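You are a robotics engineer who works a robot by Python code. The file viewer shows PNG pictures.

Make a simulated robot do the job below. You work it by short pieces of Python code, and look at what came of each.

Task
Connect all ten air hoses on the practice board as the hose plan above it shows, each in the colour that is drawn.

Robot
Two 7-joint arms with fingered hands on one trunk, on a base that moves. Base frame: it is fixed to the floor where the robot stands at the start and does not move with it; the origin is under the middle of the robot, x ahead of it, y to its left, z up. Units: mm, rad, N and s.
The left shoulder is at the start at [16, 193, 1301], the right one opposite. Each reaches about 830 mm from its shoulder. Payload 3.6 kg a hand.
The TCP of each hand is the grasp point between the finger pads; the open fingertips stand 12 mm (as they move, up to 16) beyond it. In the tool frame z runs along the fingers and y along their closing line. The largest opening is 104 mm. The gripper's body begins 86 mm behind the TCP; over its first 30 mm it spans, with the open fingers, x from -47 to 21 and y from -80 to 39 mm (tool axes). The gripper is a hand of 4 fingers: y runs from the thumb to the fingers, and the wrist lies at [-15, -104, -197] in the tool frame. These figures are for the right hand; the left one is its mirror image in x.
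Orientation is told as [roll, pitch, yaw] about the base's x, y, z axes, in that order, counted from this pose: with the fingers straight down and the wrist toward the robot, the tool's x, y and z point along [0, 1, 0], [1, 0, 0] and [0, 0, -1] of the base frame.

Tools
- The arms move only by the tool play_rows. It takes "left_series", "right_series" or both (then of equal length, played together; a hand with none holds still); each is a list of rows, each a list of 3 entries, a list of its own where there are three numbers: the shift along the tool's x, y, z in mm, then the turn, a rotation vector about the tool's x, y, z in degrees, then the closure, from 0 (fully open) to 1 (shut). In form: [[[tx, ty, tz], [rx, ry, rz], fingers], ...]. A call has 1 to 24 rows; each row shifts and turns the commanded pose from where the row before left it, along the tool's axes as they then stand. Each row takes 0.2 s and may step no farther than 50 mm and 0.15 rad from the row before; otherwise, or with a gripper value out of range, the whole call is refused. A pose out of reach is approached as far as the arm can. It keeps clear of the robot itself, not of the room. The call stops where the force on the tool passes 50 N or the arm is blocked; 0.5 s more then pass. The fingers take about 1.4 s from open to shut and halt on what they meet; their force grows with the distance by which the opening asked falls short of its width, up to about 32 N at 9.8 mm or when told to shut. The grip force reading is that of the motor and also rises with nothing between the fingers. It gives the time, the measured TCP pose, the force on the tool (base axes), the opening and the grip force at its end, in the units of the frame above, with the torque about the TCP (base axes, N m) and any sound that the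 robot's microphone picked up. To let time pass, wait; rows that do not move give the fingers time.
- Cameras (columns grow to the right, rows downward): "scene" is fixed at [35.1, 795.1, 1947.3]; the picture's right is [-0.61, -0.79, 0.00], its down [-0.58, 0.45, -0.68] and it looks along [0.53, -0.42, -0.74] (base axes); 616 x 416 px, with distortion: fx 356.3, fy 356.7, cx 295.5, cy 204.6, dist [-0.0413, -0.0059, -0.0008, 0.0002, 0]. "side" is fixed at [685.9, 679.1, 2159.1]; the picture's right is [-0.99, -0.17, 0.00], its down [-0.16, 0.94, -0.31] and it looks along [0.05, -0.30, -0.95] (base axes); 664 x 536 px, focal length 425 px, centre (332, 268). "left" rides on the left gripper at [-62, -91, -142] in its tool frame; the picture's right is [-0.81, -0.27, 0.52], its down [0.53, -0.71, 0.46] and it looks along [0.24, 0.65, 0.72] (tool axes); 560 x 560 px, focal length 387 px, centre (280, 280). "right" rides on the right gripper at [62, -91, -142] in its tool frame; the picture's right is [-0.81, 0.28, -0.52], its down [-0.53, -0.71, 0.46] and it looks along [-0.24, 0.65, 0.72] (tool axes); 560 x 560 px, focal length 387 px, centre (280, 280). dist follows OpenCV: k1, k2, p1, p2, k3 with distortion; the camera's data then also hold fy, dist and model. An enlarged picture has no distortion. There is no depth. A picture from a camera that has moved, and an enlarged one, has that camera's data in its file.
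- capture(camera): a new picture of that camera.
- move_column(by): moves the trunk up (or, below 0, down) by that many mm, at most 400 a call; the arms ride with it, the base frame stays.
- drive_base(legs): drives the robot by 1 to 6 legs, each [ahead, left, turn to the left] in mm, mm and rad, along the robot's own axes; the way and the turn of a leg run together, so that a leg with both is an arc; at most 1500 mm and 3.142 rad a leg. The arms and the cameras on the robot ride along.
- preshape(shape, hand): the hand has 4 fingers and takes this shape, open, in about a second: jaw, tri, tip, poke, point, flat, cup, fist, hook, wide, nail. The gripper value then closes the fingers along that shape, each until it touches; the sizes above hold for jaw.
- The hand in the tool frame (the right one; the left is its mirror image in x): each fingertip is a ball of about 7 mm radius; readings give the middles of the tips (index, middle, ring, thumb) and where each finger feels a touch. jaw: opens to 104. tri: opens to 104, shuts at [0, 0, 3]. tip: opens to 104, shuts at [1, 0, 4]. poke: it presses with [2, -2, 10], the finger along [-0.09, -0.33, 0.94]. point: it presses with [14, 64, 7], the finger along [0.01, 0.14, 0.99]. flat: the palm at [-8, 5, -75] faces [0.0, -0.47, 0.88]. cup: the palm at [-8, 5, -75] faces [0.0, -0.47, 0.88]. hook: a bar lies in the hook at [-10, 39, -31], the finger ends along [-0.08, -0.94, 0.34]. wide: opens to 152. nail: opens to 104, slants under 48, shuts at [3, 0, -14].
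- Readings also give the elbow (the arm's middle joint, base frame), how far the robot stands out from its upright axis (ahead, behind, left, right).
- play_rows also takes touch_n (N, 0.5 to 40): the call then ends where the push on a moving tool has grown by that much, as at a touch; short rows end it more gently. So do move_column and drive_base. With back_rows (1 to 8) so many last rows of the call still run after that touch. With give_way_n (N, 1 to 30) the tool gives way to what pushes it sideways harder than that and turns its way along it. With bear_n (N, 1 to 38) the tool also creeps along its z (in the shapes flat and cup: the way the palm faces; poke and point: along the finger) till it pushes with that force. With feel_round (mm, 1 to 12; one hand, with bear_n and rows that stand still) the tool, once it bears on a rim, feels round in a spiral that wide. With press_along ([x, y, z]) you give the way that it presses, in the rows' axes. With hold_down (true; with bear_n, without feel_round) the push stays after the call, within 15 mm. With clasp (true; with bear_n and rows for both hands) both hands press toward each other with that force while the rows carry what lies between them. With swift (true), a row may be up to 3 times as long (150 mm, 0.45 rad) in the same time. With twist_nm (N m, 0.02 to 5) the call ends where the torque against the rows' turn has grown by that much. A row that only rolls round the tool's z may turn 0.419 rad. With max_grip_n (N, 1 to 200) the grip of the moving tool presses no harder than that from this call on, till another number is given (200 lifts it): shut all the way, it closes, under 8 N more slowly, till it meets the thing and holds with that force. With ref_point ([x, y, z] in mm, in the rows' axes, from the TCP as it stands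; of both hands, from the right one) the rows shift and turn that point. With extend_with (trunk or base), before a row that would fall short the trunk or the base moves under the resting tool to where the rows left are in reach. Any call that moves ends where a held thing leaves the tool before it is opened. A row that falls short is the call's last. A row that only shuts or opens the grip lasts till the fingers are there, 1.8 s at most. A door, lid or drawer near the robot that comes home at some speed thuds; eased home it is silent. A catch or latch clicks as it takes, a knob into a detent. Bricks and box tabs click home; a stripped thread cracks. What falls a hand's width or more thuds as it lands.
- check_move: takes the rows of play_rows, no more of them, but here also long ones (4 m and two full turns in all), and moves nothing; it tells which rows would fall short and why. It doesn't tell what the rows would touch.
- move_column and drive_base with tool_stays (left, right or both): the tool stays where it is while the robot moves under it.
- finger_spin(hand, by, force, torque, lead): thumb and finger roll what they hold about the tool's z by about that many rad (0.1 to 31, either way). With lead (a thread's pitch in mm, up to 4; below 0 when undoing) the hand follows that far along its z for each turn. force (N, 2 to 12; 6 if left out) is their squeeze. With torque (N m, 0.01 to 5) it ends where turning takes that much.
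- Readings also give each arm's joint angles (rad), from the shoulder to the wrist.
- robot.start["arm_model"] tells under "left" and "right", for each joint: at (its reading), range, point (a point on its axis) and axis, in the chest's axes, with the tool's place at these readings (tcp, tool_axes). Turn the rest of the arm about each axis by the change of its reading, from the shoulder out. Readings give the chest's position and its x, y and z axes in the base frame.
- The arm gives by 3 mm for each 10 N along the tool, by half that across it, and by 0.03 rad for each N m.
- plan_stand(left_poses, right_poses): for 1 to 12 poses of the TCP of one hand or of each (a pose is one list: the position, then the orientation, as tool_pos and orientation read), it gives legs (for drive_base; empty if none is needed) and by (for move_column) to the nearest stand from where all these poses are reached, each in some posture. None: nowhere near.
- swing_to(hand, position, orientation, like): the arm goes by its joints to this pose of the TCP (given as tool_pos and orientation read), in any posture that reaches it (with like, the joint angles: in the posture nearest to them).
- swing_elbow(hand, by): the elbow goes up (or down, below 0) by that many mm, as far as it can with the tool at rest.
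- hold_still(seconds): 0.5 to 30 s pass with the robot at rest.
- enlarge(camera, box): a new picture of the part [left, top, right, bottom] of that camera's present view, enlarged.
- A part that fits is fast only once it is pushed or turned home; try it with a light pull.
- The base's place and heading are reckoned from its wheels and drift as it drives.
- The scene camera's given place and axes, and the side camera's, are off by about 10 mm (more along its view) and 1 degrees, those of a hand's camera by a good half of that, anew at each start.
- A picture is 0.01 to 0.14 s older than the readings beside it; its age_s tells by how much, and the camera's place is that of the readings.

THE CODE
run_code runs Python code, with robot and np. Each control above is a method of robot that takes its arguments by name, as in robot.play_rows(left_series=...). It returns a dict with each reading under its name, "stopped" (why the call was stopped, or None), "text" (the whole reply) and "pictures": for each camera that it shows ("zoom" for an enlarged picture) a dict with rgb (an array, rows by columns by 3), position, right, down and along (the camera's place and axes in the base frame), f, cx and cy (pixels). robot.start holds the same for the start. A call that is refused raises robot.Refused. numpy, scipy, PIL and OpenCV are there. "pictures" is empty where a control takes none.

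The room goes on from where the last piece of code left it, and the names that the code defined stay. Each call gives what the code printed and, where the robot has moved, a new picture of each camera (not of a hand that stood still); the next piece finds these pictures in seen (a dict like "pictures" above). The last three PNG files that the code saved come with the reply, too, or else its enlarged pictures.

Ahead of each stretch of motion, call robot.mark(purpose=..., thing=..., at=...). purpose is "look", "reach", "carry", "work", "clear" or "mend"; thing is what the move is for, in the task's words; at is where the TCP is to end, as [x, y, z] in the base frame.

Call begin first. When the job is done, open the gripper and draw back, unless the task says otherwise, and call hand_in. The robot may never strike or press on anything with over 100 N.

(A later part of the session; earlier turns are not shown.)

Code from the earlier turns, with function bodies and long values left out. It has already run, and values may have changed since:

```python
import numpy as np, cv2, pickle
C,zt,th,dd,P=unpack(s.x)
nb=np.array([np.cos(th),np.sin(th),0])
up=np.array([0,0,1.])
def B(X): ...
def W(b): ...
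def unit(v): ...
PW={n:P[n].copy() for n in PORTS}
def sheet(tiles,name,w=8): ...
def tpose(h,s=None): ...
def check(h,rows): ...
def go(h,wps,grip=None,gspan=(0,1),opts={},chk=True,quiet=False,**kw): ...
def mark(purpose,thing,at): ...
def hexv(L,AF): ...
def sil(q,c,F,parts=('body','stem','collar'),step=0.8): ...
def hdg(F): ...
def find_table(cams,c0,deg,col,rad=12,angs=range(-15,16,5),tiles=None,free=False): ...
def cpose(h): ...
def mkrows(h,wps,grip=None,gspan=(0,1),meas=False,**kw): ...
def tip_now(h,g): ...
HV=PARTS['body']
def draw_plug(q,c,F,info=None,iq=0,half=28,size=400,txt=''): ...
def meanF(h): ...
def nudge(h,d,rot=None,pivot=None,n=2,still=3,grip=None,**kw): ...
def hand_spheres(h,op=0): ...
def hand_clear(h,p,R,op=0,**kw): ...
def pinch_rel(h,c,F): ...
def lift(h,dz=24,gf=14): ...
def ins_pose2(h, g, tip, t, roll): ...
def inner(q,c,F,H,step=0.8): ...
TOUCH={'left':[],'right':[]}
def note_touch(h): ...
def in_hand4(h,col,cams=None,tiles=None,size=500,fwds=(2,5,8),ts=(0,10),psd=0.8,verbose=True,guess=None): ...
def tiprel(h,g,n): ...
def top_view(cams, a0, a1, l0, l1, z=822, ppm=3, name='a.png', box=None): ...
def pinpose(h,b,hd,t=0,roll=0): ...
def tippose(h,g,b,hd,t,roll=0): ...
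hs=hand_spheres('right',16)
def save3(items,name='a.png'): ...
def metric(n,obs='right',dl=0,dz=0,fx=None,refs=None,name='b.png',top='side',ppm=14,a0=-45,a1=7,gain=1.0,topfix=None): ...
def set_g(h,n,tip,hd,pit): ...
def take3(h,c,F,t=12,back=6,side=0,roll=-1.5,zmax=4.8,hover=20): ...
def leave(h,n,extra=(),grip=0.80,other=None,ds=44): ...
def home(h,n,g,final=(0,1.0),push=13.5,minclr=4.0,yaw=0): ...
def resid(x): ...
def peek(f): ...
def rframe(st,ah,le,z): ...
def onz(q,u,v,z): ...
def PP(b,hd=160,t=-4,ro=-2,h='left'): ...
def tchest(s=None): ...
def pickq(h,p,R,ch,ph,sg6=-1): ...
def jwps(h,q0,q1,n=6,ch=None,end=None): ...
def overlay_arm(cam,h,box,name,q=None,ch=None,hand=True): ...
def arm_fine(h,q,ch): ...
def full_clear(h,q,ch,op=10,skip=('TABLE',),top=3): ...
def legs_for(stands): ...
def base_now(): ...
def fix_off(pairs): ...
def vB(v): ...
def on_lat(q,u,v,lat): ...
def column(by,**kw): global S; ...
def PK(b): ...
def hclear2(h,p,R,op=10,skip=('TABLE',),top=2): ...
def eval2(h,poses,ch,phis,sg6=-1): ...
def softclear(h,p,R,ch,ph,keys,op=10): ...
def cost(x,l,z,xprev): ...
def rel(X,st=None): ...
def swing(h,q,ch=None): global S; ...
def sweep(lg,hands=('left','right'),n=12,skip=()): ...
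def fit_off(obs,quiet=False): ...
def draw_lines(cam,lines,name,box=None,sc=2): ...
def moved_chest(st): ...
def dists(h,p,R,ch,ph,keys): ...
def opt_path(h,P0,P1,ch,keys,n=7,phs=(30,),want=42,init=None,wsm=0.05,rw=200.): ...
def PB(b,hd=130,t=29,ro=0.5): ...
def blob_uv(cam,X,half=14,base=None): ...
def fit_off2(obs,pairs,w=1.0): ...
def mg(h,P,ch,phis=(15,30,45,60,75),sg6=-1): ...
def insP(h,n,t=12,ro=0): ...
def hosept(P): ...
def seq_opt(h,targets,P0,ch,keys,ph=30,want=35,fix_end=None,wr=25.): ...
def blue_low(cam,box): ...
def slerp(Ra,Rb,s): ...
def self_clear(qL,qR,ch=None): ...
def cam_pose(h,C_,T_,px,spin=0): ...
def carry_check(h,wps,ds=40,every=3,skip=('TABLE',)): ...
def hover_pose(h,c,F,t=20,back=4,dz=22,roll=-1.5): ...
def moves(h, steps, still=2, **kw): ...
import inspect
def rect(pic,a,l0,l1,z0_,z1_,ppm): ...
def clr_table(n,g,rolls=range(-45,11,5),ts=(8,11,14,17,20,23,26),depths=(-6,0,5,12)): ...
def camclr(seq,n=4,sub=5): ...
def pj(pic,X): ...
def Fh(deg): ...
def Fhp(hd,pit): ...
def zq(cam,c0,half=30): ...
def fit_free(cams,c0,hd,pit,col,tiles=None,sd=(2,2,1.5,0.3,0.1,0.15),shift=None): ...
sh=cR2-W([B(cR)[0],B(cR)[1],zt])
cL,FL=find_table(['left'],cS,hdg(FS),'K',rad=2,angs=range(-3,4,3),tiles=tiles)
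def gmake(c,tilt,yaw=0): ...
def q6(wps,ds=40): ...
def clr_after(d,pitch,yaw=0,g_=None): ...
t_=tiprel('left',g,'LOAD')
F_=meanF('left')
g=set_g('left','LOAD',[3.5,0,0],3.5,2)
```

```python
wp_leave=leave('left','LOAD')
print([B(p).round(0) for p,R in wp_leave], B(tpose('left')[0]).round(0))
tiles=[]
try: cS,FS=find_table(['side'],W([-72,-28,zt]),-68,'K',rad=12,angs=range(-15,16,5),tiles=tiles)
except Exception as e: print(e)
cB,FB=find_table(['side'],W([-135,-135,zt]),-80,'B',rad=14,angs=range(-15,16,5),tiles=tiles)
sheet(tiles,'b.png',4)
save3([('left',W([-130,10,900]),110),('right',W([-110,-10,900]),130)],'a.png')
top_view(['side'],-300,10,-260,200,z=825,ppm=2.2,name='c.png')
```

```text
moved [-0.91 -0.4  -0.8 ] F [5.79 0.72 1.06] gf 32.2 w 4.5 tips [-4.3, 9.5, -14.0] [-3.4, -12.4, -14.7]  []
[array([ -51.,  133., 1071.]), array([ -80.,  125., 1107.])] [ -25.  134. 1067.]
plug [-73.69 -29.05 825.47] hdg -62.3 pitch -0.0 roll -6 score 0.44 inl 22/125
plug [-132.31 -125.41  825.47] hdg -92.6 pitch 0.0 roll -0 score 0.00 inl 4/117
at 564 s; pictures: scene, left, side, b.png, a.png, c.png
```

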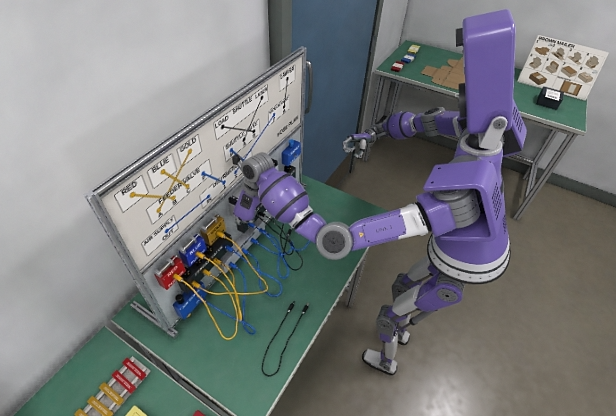

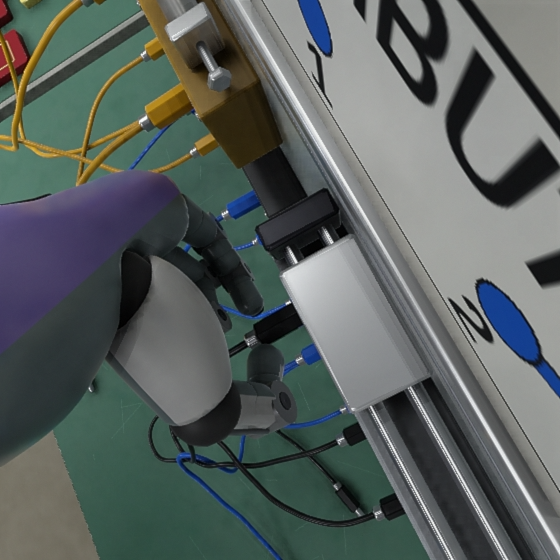

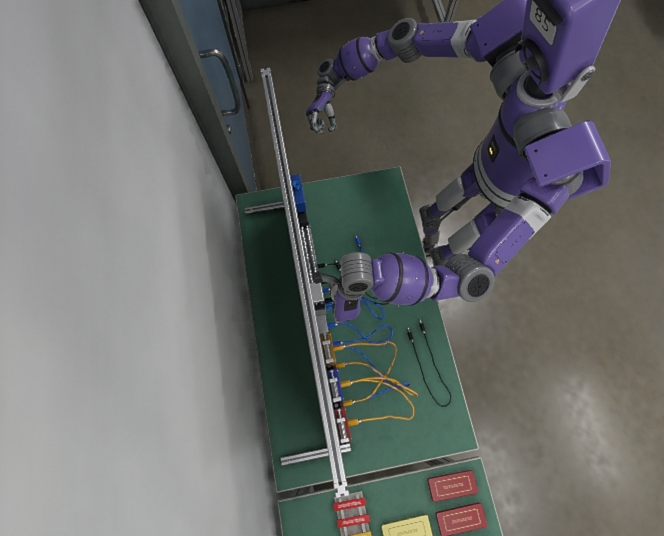

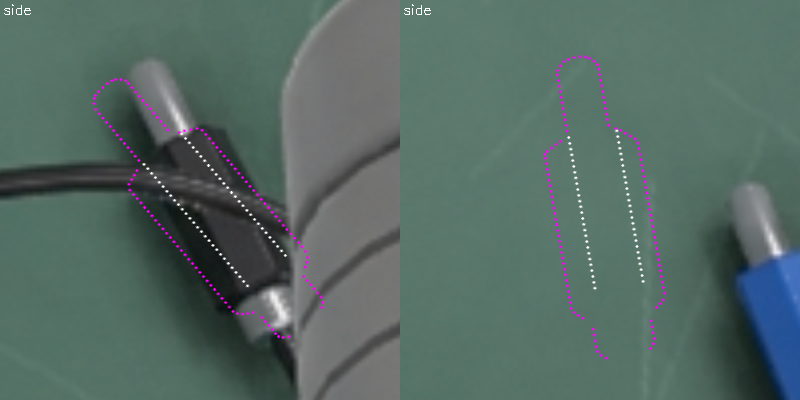

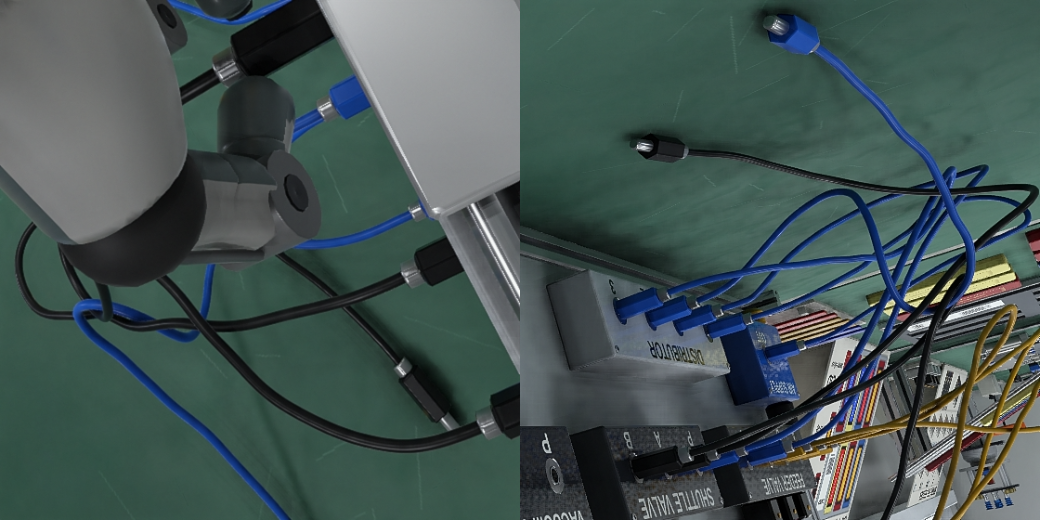

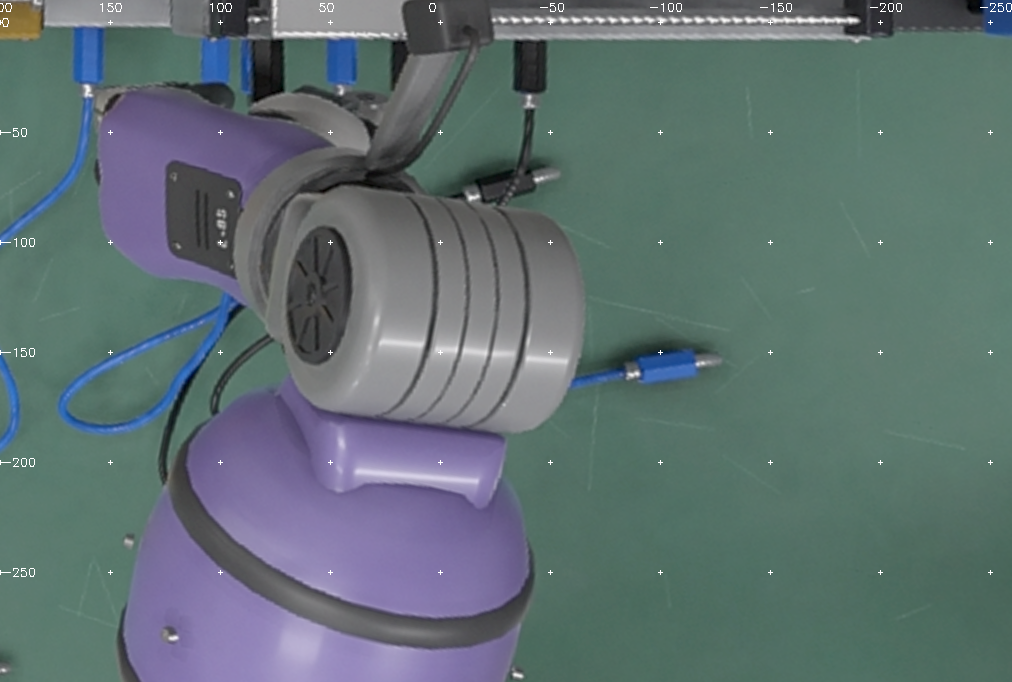

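```python
tiles=[]
cS,FS=find_table(['side'],W([-75,-30,zt]),-74,'K',rad=1,angs=range(-2,3,2),tiles=tiles)
cB,FB=find_table(['side'],W([-156,-102,zt]),-81,'B',rad=4,angs=range(-6,7,3),tiles=tiles)
sheet(tiles,'b.png',4)
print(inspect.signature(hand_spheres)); hs=hand_spheres('left',*tpose('left')); print(type(hs),len(hs)); print(hs[:3] if isinstance(hs,list) else [np.shape(x) for x in hs])
```

```text
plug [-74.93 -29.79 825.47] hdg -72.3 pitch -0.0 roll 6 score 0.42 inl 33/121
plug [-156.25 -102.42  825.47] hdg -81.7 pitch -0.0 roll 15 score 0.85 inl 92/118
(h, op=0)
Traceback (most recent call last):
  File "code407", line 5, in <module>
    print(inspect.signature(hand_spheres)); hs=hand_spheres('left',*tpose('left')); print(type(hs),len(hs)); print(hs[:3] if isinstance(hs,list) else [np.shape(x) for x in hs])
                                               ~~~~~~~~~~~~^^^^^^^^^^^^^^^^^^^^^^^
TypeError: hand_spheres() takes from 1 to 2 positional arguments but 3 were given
at 564 s; pictures: b.png
```

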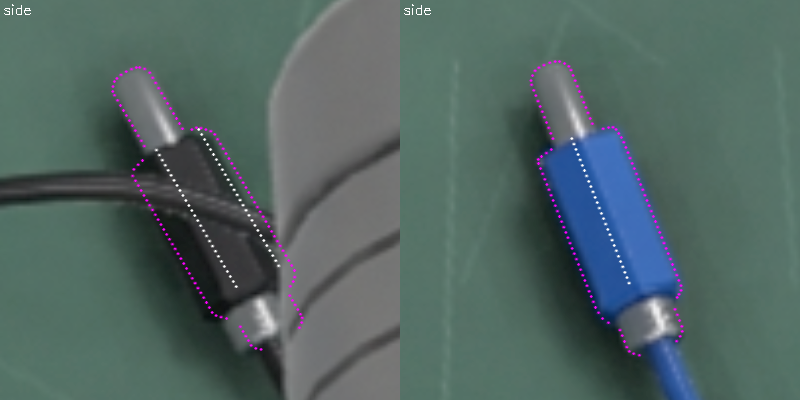

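```python
hs=hand_spheres('left',10); print(type(hs),[np.shape(x) for x in hs] if isinstance(hs,tuple) else (len(hs),hs[0]))
cS=W([-74.6,-29.5,zt]); FS=Fh(-74)
```

```text
<class 'tuple'> [(48,), (48, 3), (48,)]
at 564 s; pictures: none, as the robot has not moved
```

```python
HN,HC,HR=hand_spheres('left',10)
def dens(pl,step=5):
    pl=np.array(pl,float); out=[]
    for a_,b_ in zip(pl[:-1],pl[1:]):
        n_=max(1,int(np.linalg.norm(b_-a_)/step))
        out+= [a_+(b_-a_)*i/n_ for i in range(n_)]
    return np.array([W(x) for x in out+[pl[-1]]])
HOSE={'K2a':dens([(-31,9.5,978),(-60,12,975),(-90,25,962),(-125,50,935),(-160,70,905)]),
'K2b':dens([(-31,139.5,1078),(-70,130,1065),(-110,105,1020),(-135,80,970),(-160,60,910)]),
'K1a':dens([(-31,59.5,978),(-80,58,965),(-130,55,930),(-180,50,890),(-215,70,850)]),
'B1':dens([(-160,50,910),(-175,30,885),(-168,-20,852),(-162,-60,835),(-159,-86,826),(-153,-127,826)]),
'B2':dens([(-31,59.5,881),(-70,62,872),(-110,85,850)])}
def hose_clr(p,R,top=2):
    X=p+HC@R.T; out=[]
    for k,P in HOSE.items():
        D=np.linalg.norm(X[:,None]-P[None],axis=2).min(1)-HR-2
        i=D.argmin(); out.append((round(float(D[i])),k,str(HN[i])))
    return sorted(out)[:top]
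def pcheck(wps,ds=36,every=1):
    rows,seq=mkrows('left',wps,ds=ds)
    for i,(p,R) in enumerate(seq):
        if i%every==0 or i==len(seq)-1: print(i,B(p).round(0),[(round(float(c[0])),c[1],c[2]) for c in hand_clear('left',p,R,op=10,top=2) if c[1]!='TABLE'][:1],hose_clr(p,R))
    r_=q6(wps,ds); print('q6',r_[:4]); return rows
pc,Rc=cpose('left')
wps=[(pc-nb*24+up*3,Rc),pinpose('left',[-78,115,1112],-10,14,30),pinpose('left',[-92,10,1095],-38,20,30),pinpose('left',[-100,-85,1020],-60,16,14),pinpose('left',[-92,-92,915],-72,12,2),pinpose('left',[-81,-55,862],-74,12,0.5),hover_pose('left',cS,FS,t=12,back=6,roll=0.5,dz=20)]
rows=pcheck(wps)
```

```text
0 [ -41.  131. 1073.] [(1, 'plugLOAD', 'i')] [(2, 'K2b', 'i'), (122, 'K1a', 'th')]
1 [ -65.  118. 1087.] [(24, 'plugLOAD', 'iDIP')] [(15, 'K2b', 'i'), (133, 'K1a', 'i')]
2 [ -80.   95. 1096.] [(34, 'plugLOAD', 'i')] [(21, 'K2b', 'iDIP'), (133, 'K1a', 'i')]
3 [ -85.   67. 1093.] [(32, 'plugLOAD', 'iPIP')] [(20, 'K2b', 'iPIP'), (118, 'K1a', 'iDIP')]
4 [ -89.   38. 1088.] [(48, 'plugLOAD', 'iPIP')] [(36, 'K2b', 'iPIP'), (108, 'K1a', 'iDIP')]
5 [ -93.   10. 1082.] [(56, 'SHUT', 'iPIP')] [(61, 'K2b', 'iPIP'), (102, 'K2a', 'iDIP')]
6 [ -96.  -15. 1068.] [(54, 'SHUT', 'iPIP')] [(75, 'K2b', 'rPIP'), (85, 'K2a', 'iDIP')]
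7 [ -98.  -37. 1049.] [(52, 'SHUT', 'iPIP')] [(72, 'K2a', 'iDIP'), (86, 'K2b', 'palm')]
8 [-100.  -59. 1030.] [(51, 'SHUT', 'iPIP')] [(66, 'K2a', 'iPIP'), (95, 'K1a', 'rPIP')]
9 [-102.  -80. 1010.] [(54, 'SHUT', 'iPIP')] [(66, 'K2a', 'rPIP'), (99, 'K1a', 'rPIP')]
10 [-100.  -89.  981.] [(47, 'VV', 'iPIP')] [(56, 'K2a', 'rPIP'), (95, 'K1a', 'rPIP')]
11 [-97. -90. 948.] [(42, 'VV', 'iPIP')] [(48, 'K2a', 'palm'), (86, 'K1a', 'palm')]
12 [-94. -91. 914.] [(40, 'VV', 'iPIP')] [(41, 'K2a', 'palm'), (81, 'K1a', 'palm')]
13 [-89. -81. 884.] [(50, 'VV', 'i')] [(36, 'K2a', 'palm'), (69, 'B1', 'thIP')]
14 [-83. -61. 857.] [(53, 'PANEL', 'iPIP')] [(29, 'K2a', 'palm'), (45, 'B1', 'thIP')]
15 [-78. -35. 838.] [(44, 'plugD3', 'palm')] [(13, 'K2a', 'palm'), (29, 'K1a', 'palm')]
16 [-76. -24. 833.] [(34, 'plugD3', 'palm')] [(7, 'K2a', 'palm'), (19, 'K1a', 'palm')]
q6 (np.float64(-1.97), 0.0, 0.8, 17)
at 564 s; pictures: none, as the robot has not moved
```

```python
mark('reach','black hose (SHUTTLE VALVE A to LASER), second plug',cS)
go('left',wps,grip=0.78,gspan=(0.2,1),ds=38)
tiles=[]
cL,FL=find_table(['left'],cS,hdg(FS),'K',rad=2,angs=range(-3,4,3),tiles=tiles)
cL2,FL2=fit_free(['left','right'],cL,hdg(FL),0,'K',tiles,shift=sh*0.3)
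sheet(tiles,'a.png',4)
print(pinch_rel('left',cL,FL))
top_view(['side'],-300,10,-260,200,z=850,ppm=2.2,name='c.png')
```

```text
left t 567.6 tcp [-76.89 -21.82 832.3 ] F(a,l,z) [0.25 0.65 0.5 ] w 21.3 gf 0.2 tips [-3.0, 17.9, -14.3] [-2.6, -18.3, -15.0] q [ 0.86  0.69 -1.15  1.52  0.34 -0.91  1.37] el [-404.  172. 1106.] stopped: None
   | left joints allow a turn about the tool's z of: [0.698, -1.92] | stops so far: 1
   rows 16 err [-1.3  1.9 -0.9] [-0.13 -0.36  0.18]
plug [-73.98 -29.78 825.47] hdg -75.5 pitch -0.0 roll -2 score 0.40 inl 78/131
Traceback (most recent call last):
  File "code410", line 4, in <module>
    cL,FL=find_table(['left'],cS,hdg(FS),'K',rad=2,angs=range(-3,4,3),tiles=tiles)
          ~~~~~~~~~~^^^^^^^^^^^^^^^^^^^^^^^^^^^^^^^^^^^^^^^^^^^^^^^^^^^^^^^^^^^^^^
numpy._core._exceptions._UFuncNoLoopError: ufunc 'matmul' did not contain a loop with signature matching types (dtype('<U6'), dtype('float64')) -> None
at 568 s; pictures: scene, left, side, 2171_zoom.png
```

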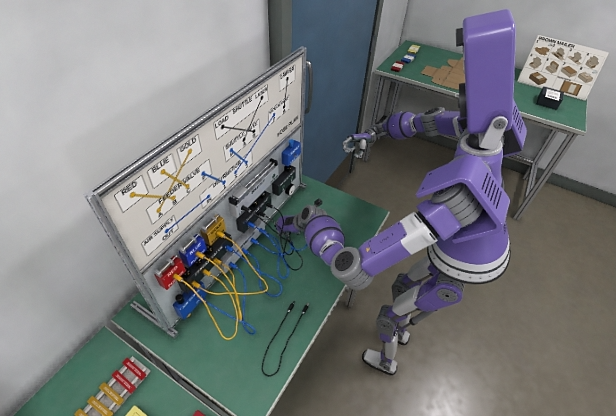

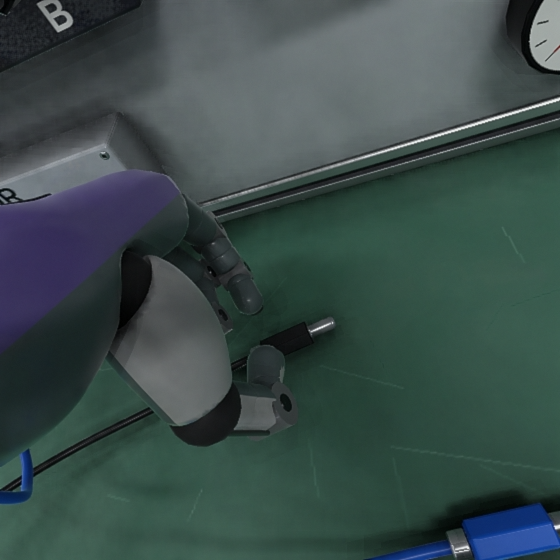

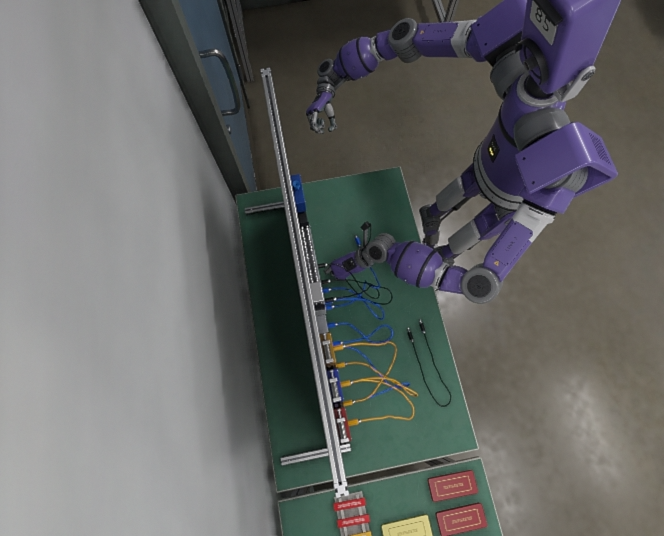

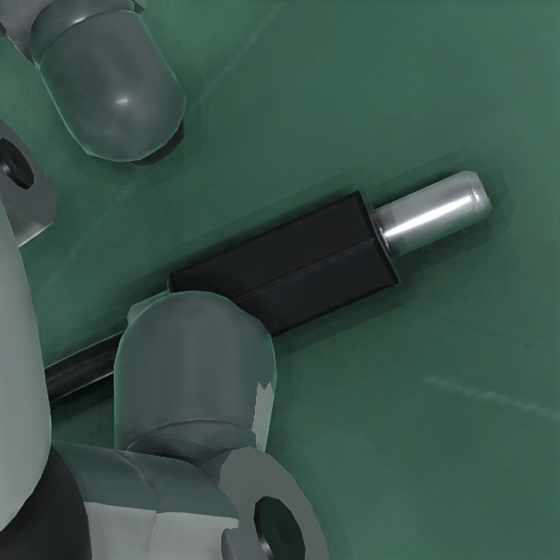

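```python
def names_of(code):
    s=set(code.co_names)
    for c in code.co_consts:
        if hasattr(c,'co_names'): s|=names_of(c)
    return s
for nm in ('HN','HC','HR','HOSE','sh','hs','dens','pcheck','q6','gmake','zq','Fhp','cands','hov','Pp','cT','cK','FK','cR','FR','cB','FB','cN','FN','ydir','pin','cam','wr','ax','pic','im','ch','tp','q','r_','t_','F_'):
    us=[k for k,v in list(globals().items()) if hasattr(v,'__code__') and v.__code__.co_filename.startswith('code') and nm in names_of(v.__code__) and int(v.__code__.co_filename[4:])<325]
    if us: print(nm,us)
import dis
for fn_ in (draw_plug,): 
    ins=list(dis.get_instructions(fn_))
    for i,x in enumerate(ins):
        if x.argval=='HN': print([ (y.opname,y.argval) for y in ins[max(0,i-8):i+14]])
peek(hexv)
```

```text
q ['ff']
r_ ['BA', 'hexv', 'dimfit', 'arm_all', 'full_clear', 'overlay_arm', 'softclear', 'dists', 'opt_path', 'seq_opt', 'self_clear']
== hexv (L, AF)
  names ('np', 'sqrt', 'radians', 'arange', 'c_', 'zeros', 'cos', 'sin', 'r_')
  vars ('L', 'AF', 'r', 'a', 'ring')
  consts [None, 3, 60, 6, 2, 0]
at 568 s; pictures: none, as the robot has not moved
```

```python
for nm in ('HN','HC','HR','HOSE','sh','hs','dens','gmake','hov','cT','cK','FK','cR','FR','cB','FB','cN','FN','pin','cam','wr','ax','pic','im','ch','tp'):
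    us=[(k,v.__code__.co_filename) for k,v in list(globals().items()) if hasattr(v,'__code__') and nm in names_of(v.__code__)]
    if us: print(nm,us)
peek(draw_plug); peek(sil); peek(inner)
import traceback
try: find_table(['left'],cS,hdg(FS),'K',rad=1,angs=[0],tiles=[])
except Exception as e:
    tb=e.__traceback__
    while tb: print(tb.tb_frame.f_code.co_name,tb.tb_frame.f_code.co_filename,tb.tb_lineno); tb=tb.tb_next
```

```text
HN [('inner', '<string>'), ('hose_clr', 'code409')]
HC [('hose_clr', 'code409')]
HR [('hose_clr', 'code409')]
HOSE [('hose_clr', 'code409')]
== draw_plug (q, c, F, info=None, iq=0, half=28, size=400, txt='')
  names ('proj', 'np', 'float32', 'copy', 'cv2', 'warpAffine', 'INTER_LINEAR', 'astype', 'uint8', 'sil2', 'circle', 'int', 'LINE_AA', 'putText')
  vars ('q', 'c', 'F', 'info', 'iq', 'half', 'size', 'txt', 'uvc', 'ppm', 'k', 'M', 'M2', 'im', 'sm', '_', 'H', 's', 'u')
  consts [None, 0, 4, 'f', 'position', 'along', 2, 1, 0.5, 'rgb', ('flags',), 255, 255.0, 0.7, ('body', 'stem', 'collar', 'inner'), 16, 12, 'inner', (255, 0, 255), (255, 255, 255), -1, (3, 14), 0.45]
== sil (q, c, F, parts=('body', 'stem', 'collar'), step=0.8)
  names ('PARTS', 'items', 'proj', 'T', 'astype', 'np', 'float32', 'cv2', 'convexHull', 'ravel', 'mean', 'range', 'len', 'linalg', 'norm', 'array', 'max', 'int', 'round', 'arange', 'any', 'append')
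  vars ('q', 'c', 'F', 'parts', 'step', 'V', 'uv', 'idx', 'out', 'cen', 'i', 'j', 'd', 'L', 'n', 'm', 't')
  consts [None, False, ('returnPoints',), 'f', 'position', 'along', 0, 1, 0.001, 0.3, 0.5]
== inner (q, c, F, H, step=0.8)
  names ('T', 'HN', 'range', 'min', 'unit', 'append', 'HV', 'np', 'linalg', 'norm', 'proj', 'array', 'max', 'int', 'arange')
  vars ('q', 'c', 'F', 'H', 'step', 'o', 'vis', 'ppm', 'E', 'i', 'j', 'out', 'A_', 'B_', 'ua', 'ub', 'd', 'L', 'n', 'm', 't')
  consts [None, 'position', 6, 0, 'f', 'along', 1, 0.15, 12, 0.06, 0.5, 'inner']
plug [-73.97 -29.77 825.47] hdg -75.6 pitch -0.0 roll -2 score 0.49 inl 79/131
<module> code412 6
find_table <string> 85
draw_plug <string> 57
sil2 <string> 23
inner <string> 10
at 568 s; pictures: 2174_zoom.png
```

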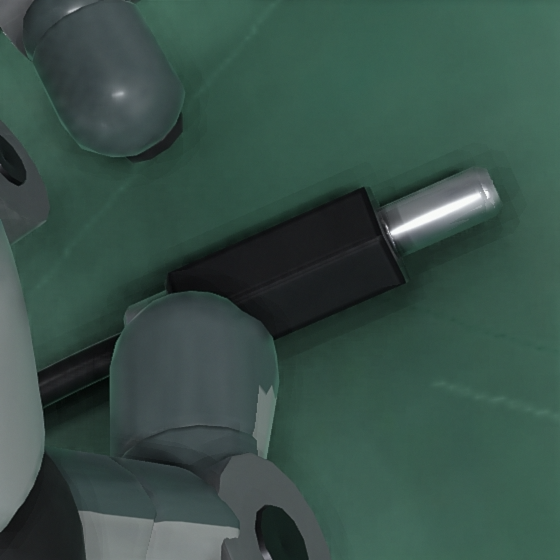

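```python
print(np.round(HV,2))
out=[]
for x in dis.get_instructions(inner):
    if x.opname.startswith(('LOAD_FAST','LOAD_GLOBAL','LOAD_CONST','LOAD_SMALL','BINARY','COMPARE','STORE_FAST','LOAD_ATTR')): out.append(str(x.argrepr or x.argval) if not x.opname.startswith('STORE') else '=>'+str(x.argval))
print(' '.join(out)[:1500])
```

```text
[[ 12.     6.8    0.  ]
 [ 12.     3.4    5.89]
 [ 12.    -3.4    5.89]
 [ 12.    -6.8    0.  ]
 [ 12.    -3.4   -5.89]
 [ 12.     3.4   -5.89]
 [-11.8    6.8    0.  ]
 [-11.8    3.4    5.89]
 [-11.8   -3.4    5.89]
 [-11.8   -6.8    0.  ]
 [-11.8   -3.4   -5.89]
 [-11.8    3.4   -5.89]]
F T q 'position' None c - @ =>o HN o @ 6 - 0 > =>('vis', 'q') 'f' None c, q 'position' None - q 'along' None @ / =>ppm =>E range + NULL 6 =>i i 1 + 6 % =>j vis, i None vis, j None min + NULL HN i None unit + NULL o @ HN j None unit + NULL o @ 0.15 bool(>) E append + NULL|self HV j None HV 6 j + None vis, i None o 0 None 12 - 0.06 np linalg norm + NULL|self o * bool(>) E append + NULL|self HV i None HV j None =>out E =>('A_', 'B_') proj + NULL q, c F, A_ @ + proj + NULL q, c F, B_ @ + =>('ub', 'ua') ub, ua - =>d np linalg norm + NULL|self d =>L np array + NULL|self d 1 None d 0 None L / =>n max + NULL 1 int + NULL L ppm / step / =>m np arange + NULL|self m 0.5 + m / =>t out append + NULL|self A_, B_ A_ - t * + n 'inner' out
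at 568 s; pictures: none, as the robot has not moved
```

```python
HNAMES=HN.copy()
HN=np.array([unit((HV[i]+HV[(i+1)%6])*np.array([0,1,1.])) for i in range(6)])
def hose_clr(p,R,top=2):
    X=p+HC@R.T; out=[]
    for k,P in HOSE.items():
        D=np.linalg.norm(X[:,None]-P[None],axis=2).min(1)-HR-2
        i=D.argmin(); out.append((round(float(D[i])),k,str(HNAMES[i])))
    return sorted(out)[:top]
tiles=[]
cL,FL=find_table(['left'],cS,hdg(FS),'K',rad=1,angs=range(-2,3,2),tiles=tiles)
cL2,FL2=fit_free(['left','right'],cL,hdg(FL),0,'K',tiles,shift=sh*0.3)
sheet(tiles,'a.png',4)
print(pinch_rel('left',cL,FL))
top_view(['side'],-300,10,-260,200,z=850,ppm=2.2,name='c.png')
save3([('scene',W([-120,20,900]),150),('right',W([-120,0,900]),150)],'b.png')
```

```text
plug [-73.97 -29.8  825.47] hdg -75.6 pitch -0.0 roll -2 score 0.51 inl 77/131
plug [-74.2  -29.82 825.85] hdg -72.7 pitch -4.6 inl 100 216
[-8.82 -1.4  21.57]
at 568 s; pictures: a.png, c.png, b.png
```

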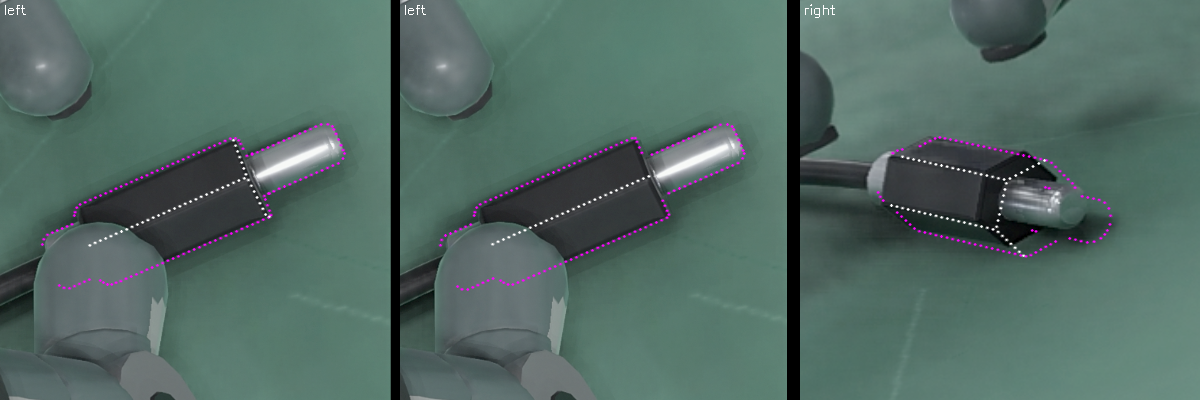

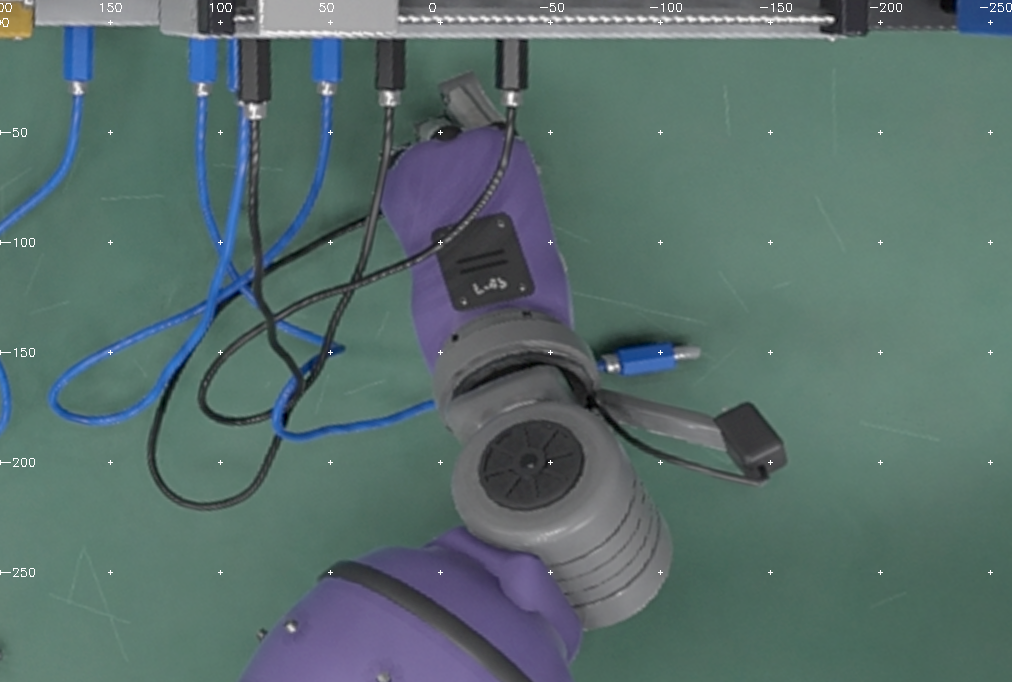

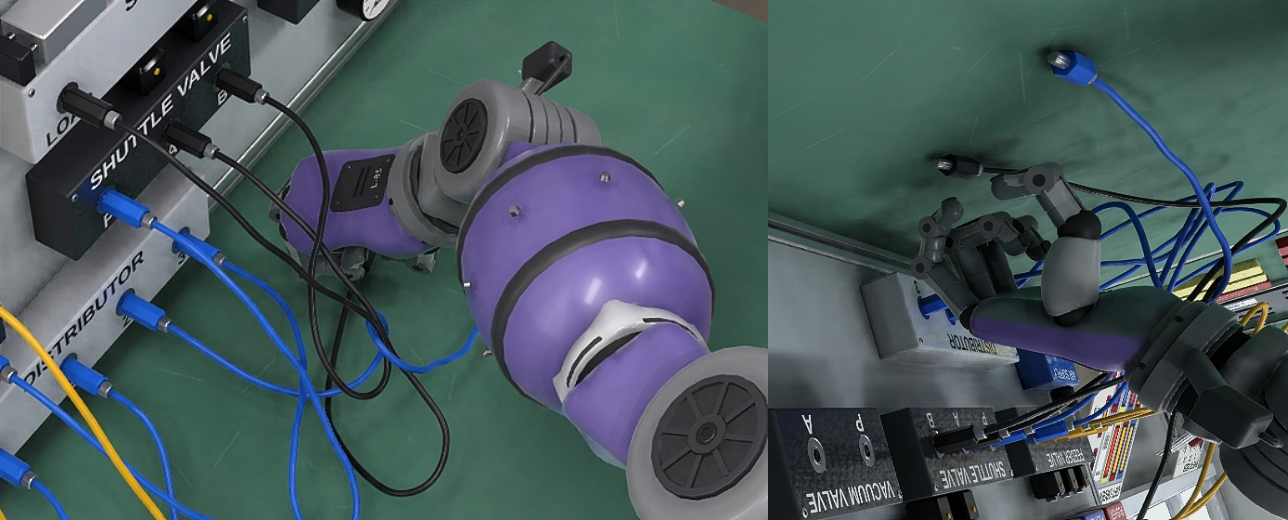

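```python
cT=W([-74.1,-29.8,zt])
ok=take3('left',cT,Fh(-74),t=12,back=6,side=0,roll=0.5,hover=12)
print(ok)
if ok is not False:
    mark('carry','black hose plug to LASER',PW['LASER']-nb*20)
    lift('left',16,gf=24)
    TOUCH['left']=[];note_touch('left')
    tiles=[]; g=in_hand4('left','K',cams=['left'],tiles=tiles,ts=(5,10,15,20)); sheet(tiles,'a.png',3)
```

```text
low: pinch rel [-3.9 -0.4  2.7] [-0.8, -0.3, 0.9] None
pressed: pinch rel [-4.3 -1.6  1.9] [0.   0.26 2.57] [[-0.1, 19.1, -7.8], None, None, [2.6, -21.5, -8.3]]
shut: pinch rel [-4.1  0.5  2.4] w 9.0 gf 4.0 [-4.3, 9.8, -13.6] [-2.3, -13.9, -14.5] [[-2.5, 8.1, -9.5], None, None, [0.6, -7.7, -9.0]]
True
left t 572.0 tcp [-75.63 -25.21 827.4 ] F(a,l,z) [-0.34  0.24 -1.  ] w 6.0 gf 11.4 tips [-4.0, 9.3, -14.1] [-2.0, -13.5, -15.1] q [ 0.86  0.67 -1.14  1.49  0.34 -0.91  1.35] el [-409.  169. 1102.] stopped: None
   | left_touch: [[-3.1, 3.7, -12.8], -, -, [-4.3, -8.5, -12.2]] | left joints allow a turn about the tool's z of: [0.698, -1.745] | stops so far: 1
in hand ['left'] seat [ -3.3  -2.4 -12.5] c [ -4.98  -2.66 -11.88] tip [-29.26  -2.02  -5.99] tilt 13.6 yaw 1.5 | tip world [-69.91 -52.1  839.24] hdg -72.5 pitch -1.9 score 88 inl 72/176
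    runners-up [(88, -0.1), (87, -0.0), (86, -0.0), (85, -2.1), (83, -2.5)]
at 572 s; pictures: scene, left, side, a.png
```

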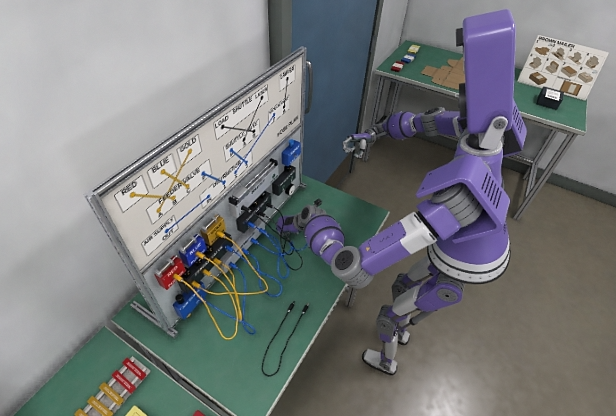

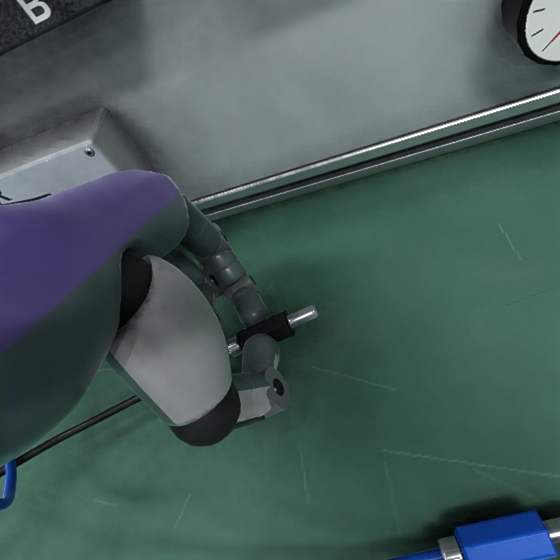

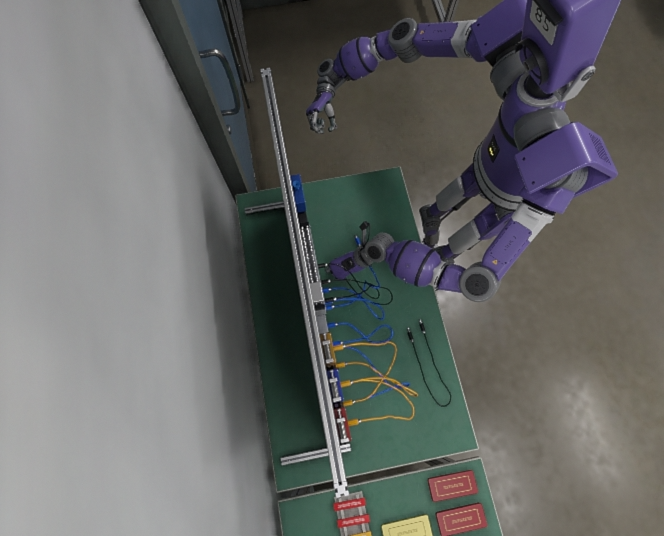

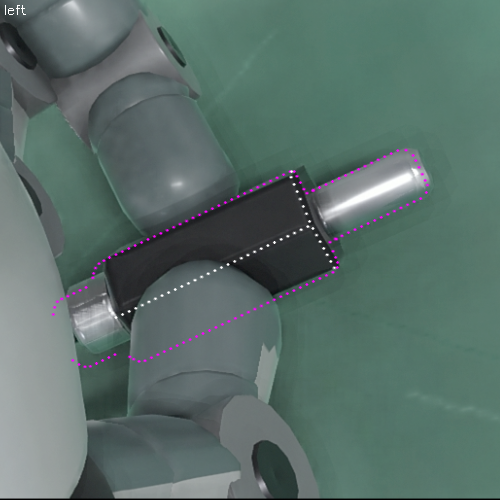

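```python
g=gmake([-5.8,-2.6,-11.5],13,1)
clr_table('LASER',g,rolls=[15,20,25,30,35],ts=(11,14,17,20))
wps=[tippose('left',g,[-74,-90,865],-73,12,1),tippose('left',g,[-80,-125,925],-68,13,6),tippose('left',g,[-70,-105,1020],-48,17,22),tippose('left',g,[-48,-60,1076],-18,18,32),ins_pose2('left',g,PW['LASER']-nb*14,17,30)]
rows=pcheck(wps,ds=30)
print(check('left',rows)[1][:150])
```

```text
roll  15: |t11   0.5 PANEL/cam |t14   8.1 PANEL/cam |t17   8.1 SHUT/i |t20   8.0 SHUT/i
roll  20: |t11   0.5 PANEL/cam |t14   8.1 PANEL/cam |t17   8.1 SHUT/i |t20   8.0 SHUT/i
roll  25: |t11   0.5 PANEL/cam |t14   8.1 PANEL/cam |t17   8.1 SHUT/i |t20   8.0 SHUT/i
roll  30: |t11   0.5 PANEL/cam |t14   8.1 PANEL/cam |t17   8.1 SHUT/i |t20   8.0 SHUT/i
roll  35: |t11   0.5 PANEL/cam |t14   8.1 PANEL/cam |t17   8.1 SHUT/i |t20   8.0 SHUT/i
0 [-77. -38. 837.] [(45, 'plugD3', 'palm')] [(16, 'K2a', 'palm'), (32, 'K1a', 'palm')]
1 [-80. -60. 853.] [(50, 'PANEL', 'iPIP')] [(29, 'K2a', 'palm'), (44, 'B1', 'thIP')]
2 [-84. -76. 875.] [(49, 'plugSV_B', 'palm')] [(35, 'K2a', 'palm'), (64, 'B1', 'thIP')]
3 [-88. -90. 899.] [(42, 'VV', 'iPIP')] [(39, 'K2a', 'palm'), (79, 'K1a', 'palm')]
4 [-90. -97. 923.] [(36, 'VV', 'iPIP')] [(43, 'K2a', 'palm'), (85, 'K1a', 'palm')]
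5 [-90. -94. 948.] [(37, 'VV', 'iPIP')] [(45, 'K2a', 'palm'), (85, 'K1a', 'palm')]
6 [-90. -91. 972.] [(41, 'VV', 'iPIP')] [(49, 'K2a', 'rPIP'), (90, 'K1a', 'palm')]
7 [-90. -88. 996.] [(46, 'VV', 'iPIP')] [(56, 'K2a', 'iPIP'), (95, 'K1a', 'rPIP')]
8 [ -88.  -83. 1014.] [(49, 'SV', 'iPIP')] [(58, 'K2a', 'iPIP'), (98, 'K1a', 'rPIP')]
9 [ -85.  -76. 1026.] [(50, 'SHUT', 'iPIP')] [(59, 'K2a', 'iPIP'), (95, 'K1a', 'iPIP')]
10 [ -82.  -70. 1038.] [(50, 'SHUT', 'iPIP')] [(64, 'K2a', 'iPIP'), (94, 'K1a', 'iPIP')]
11 [ -79.  -64. 1051.] [(51, 'SHUT', 'iPIP')] [(71, 'K2a', 'iPIP'), (95, 'K1a', 'iPIP')]
12 [ -73.  -57. 1061.] [(52, 'SHUT', 'iPIP')] [(78, 'K2a', 'iPIP'), (97, 'K1a', 'iPIP')]
13 [ -60.  -52. 1063.] [(46, 'SHUT', 'iPIP')] [(79, 'K2a', 'i'), (95, 'K1a', 'iPIP')]
14 [ -46.  -47. 1064.] [(38, 'SHUT', 'i')] [(79, 'K2a', 'i'), (93, 'K1a', 'iPIP')]
15 [ -41.  -45. 1064.] [(34, 'SHUT', 'i')] [(79, 'K2a', 'iDIP'), (92, 'K1a', 'iPIP')]
q6 (np.float64(-1.96), 0.0, 34.0, 16)
every row is in reach
left fingertips at the last pose, as now bent (base frame): [[724.0, 248.0, 1071.0], [699.0, 247.0, 1110.0], [681.0, 240.0, 1113
at 572 s; pictures: scene, side
```

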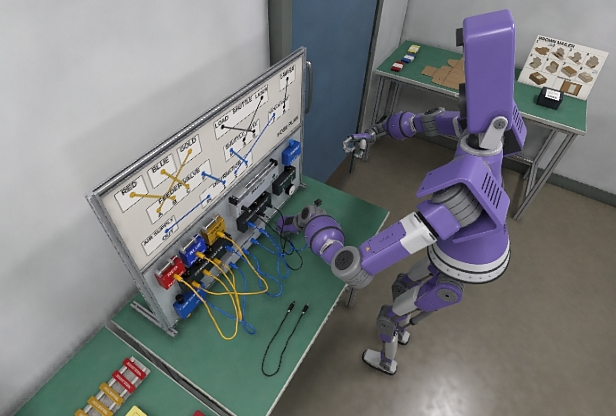

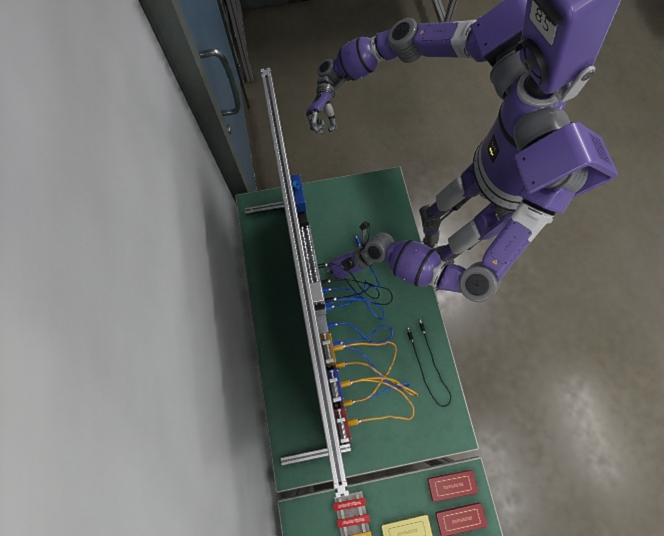

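```python
mark('carry','black hose plug to LASER',wps[-1][0])
go('left',wps,ds=28,opts=dict(max_grip_n=27))
metric('LASER',obs='right',refs=['LASER','GRIP'],name='b.png',ppm=18,gain=1.5)
save3([('scene',W([-120,0,930]),170),('right',W([-120,0,930]),170)],'a.png')
```

```text
left t 575.6 tcp [ -40.04  -46.55 1063.7 ] F(a,l,z) [0.18 1.   0.  ] w 4.7 gf 12.3 tips [-7.7, 8.3, -13.2] [-3.4, -12.6, -15.6] q [ 1.24  0.49 -0.83  1.56  0.77 -1.9   2.4 ] el [-323.  128. 1175.] stopped: None
   | left_touch: [[-5.4, 3.2, -10.4], -, -, [-5.7, -7.5, -10.4]] | left joints allow a turn about the tool's z of: [2.094, -0.873] | stops so far: 1
   rows 16 err [ 1.4 -0.8 -0.5] [-0.09  0.18 -0.39]
ring fix right [('LASER', 82), ('GRIP', 85)] [ 1.47 -0.8  -3.1 ]
at 576 s; pictures: scene, left, side, b.png, a.png
```

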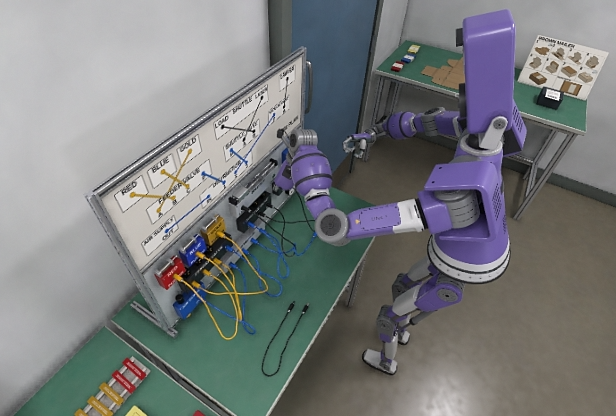

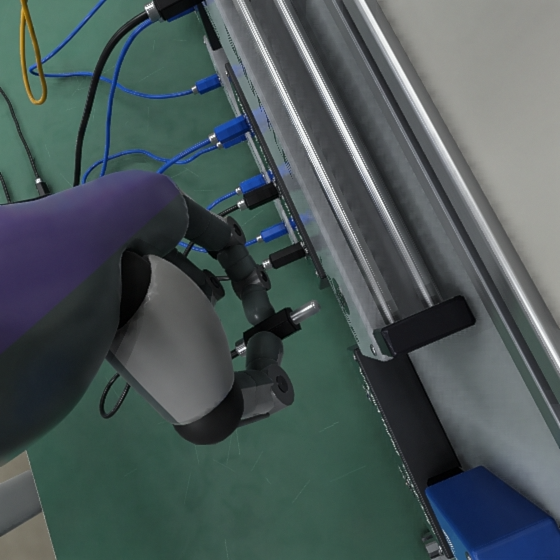

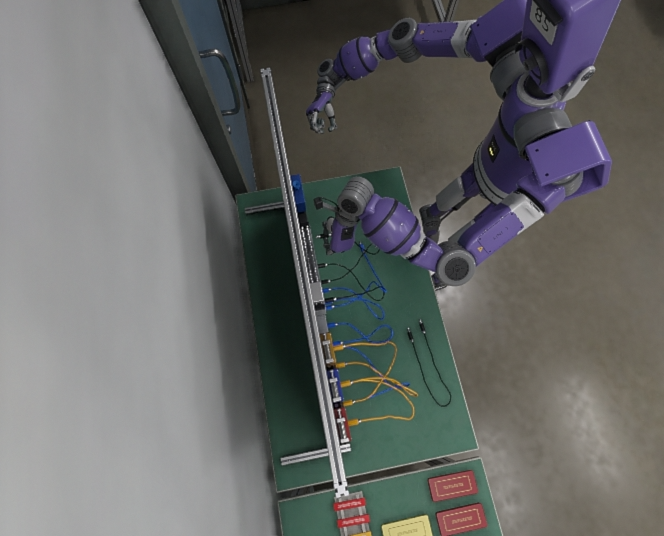

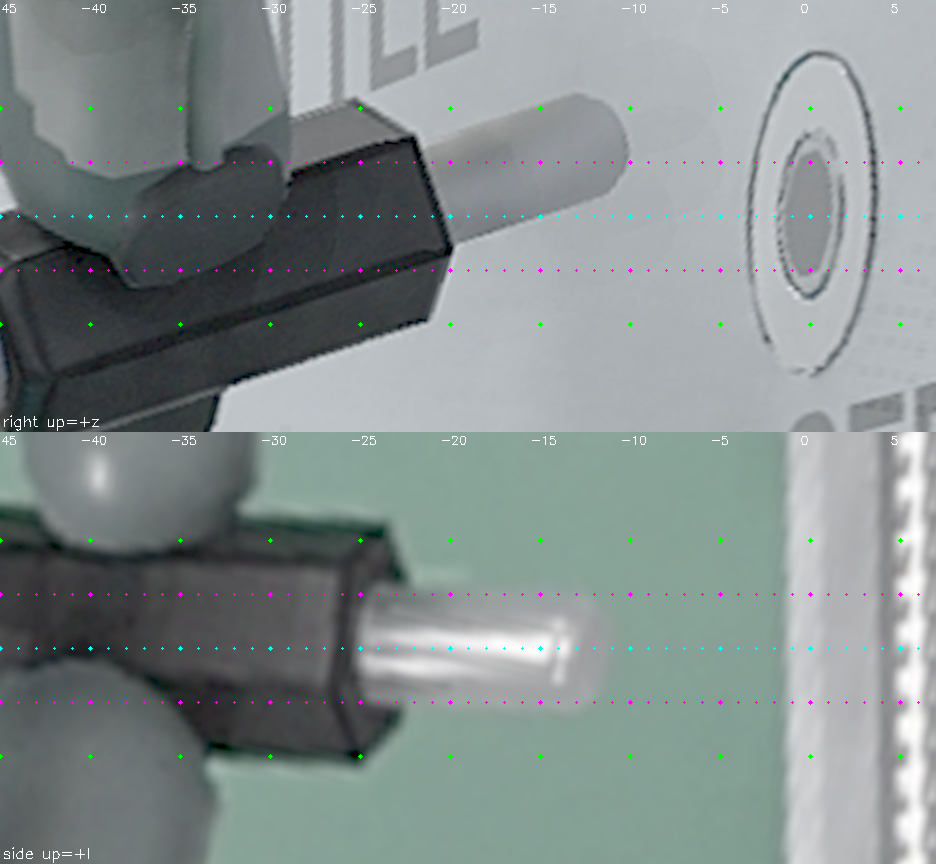

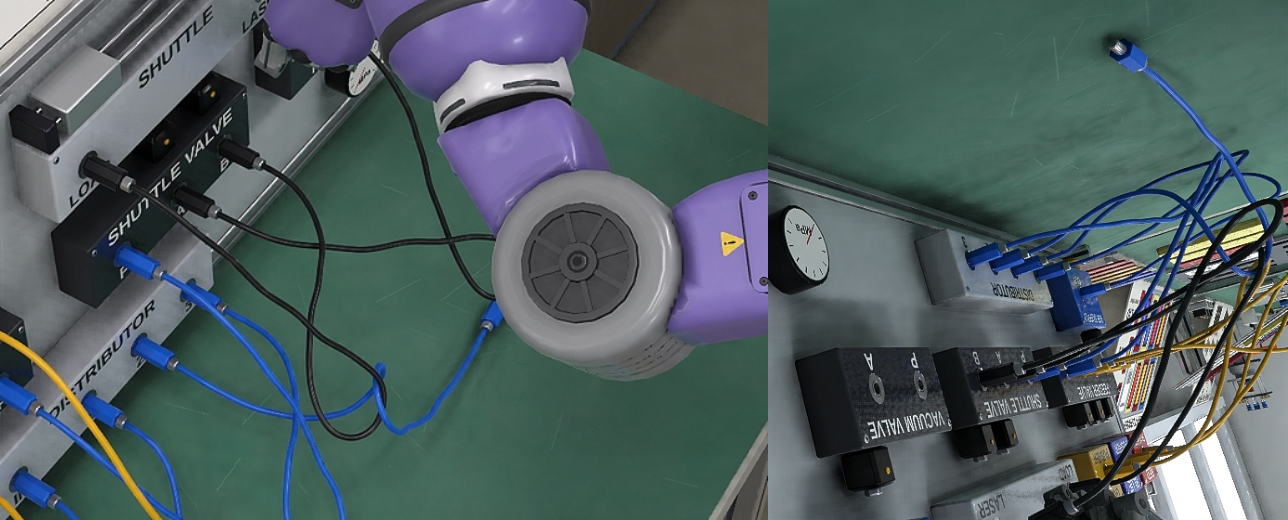

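```python
g=set_g('left','LASER',[-10.8,-0.4,3.9],-3,18)
for pd in (5,6,7): print(pd,clr_after([8,0,-2],pd),clr_after([14.5,0,-2],pd))
mark('work','black hose plug into LASER',tpose('left')[0]+nb*23+up*4)
nudge('left',[7.0,-0.8,-2.0],rot=[0,6,-1],pivot=tip_now('left',g),n=3,still=3,max_grip_n=22)
metric('LASER',obs='right',refs=['LASER','GRIP'],name='b.png',ppm=18,gain=1.3)
print(hand_clear('left',*tpose('left'),top=3))
```

```text
5 [(16.9, 'PANEL', 'cam'), (24.9, 'SHUT', 'th')] [(10.4, 'PANEL', 'cam'), (18.4, 'SHUT', 'th')]
6 [(13.8, 'PANEL', 'cam'), (24.8, 'SHUT', 'th')] [(7.3, 'PANEL', 'cam'), (18.3, 'SHUT', 'th')]
7 [(10.7, 'PANEL', 'cam'), (24.8, 'SHUT', 'th')] [(4.2, 'PANEL', 'cam'), (18.3, 'SHUT', 'th')]
moved [3.46 0.91 1.3 ] F [-0.46 -0.47 -0.35] gf 10.2 w 5.3 tips [-3.4, 8.1, -14.0] [-4.9, -13.0, -15.1]  []
ring fix right [('LASER', 78), ('GRIP', 85)] [ 1.53 -0.84 -3.27]
[(16.3, 'PANEL', 'cam'), (27.6, 'SHUT', 'th'), (46.7, 'SOL10', 'iDIP')]
at 577 s; pictures: scene, left, side, b.png
```

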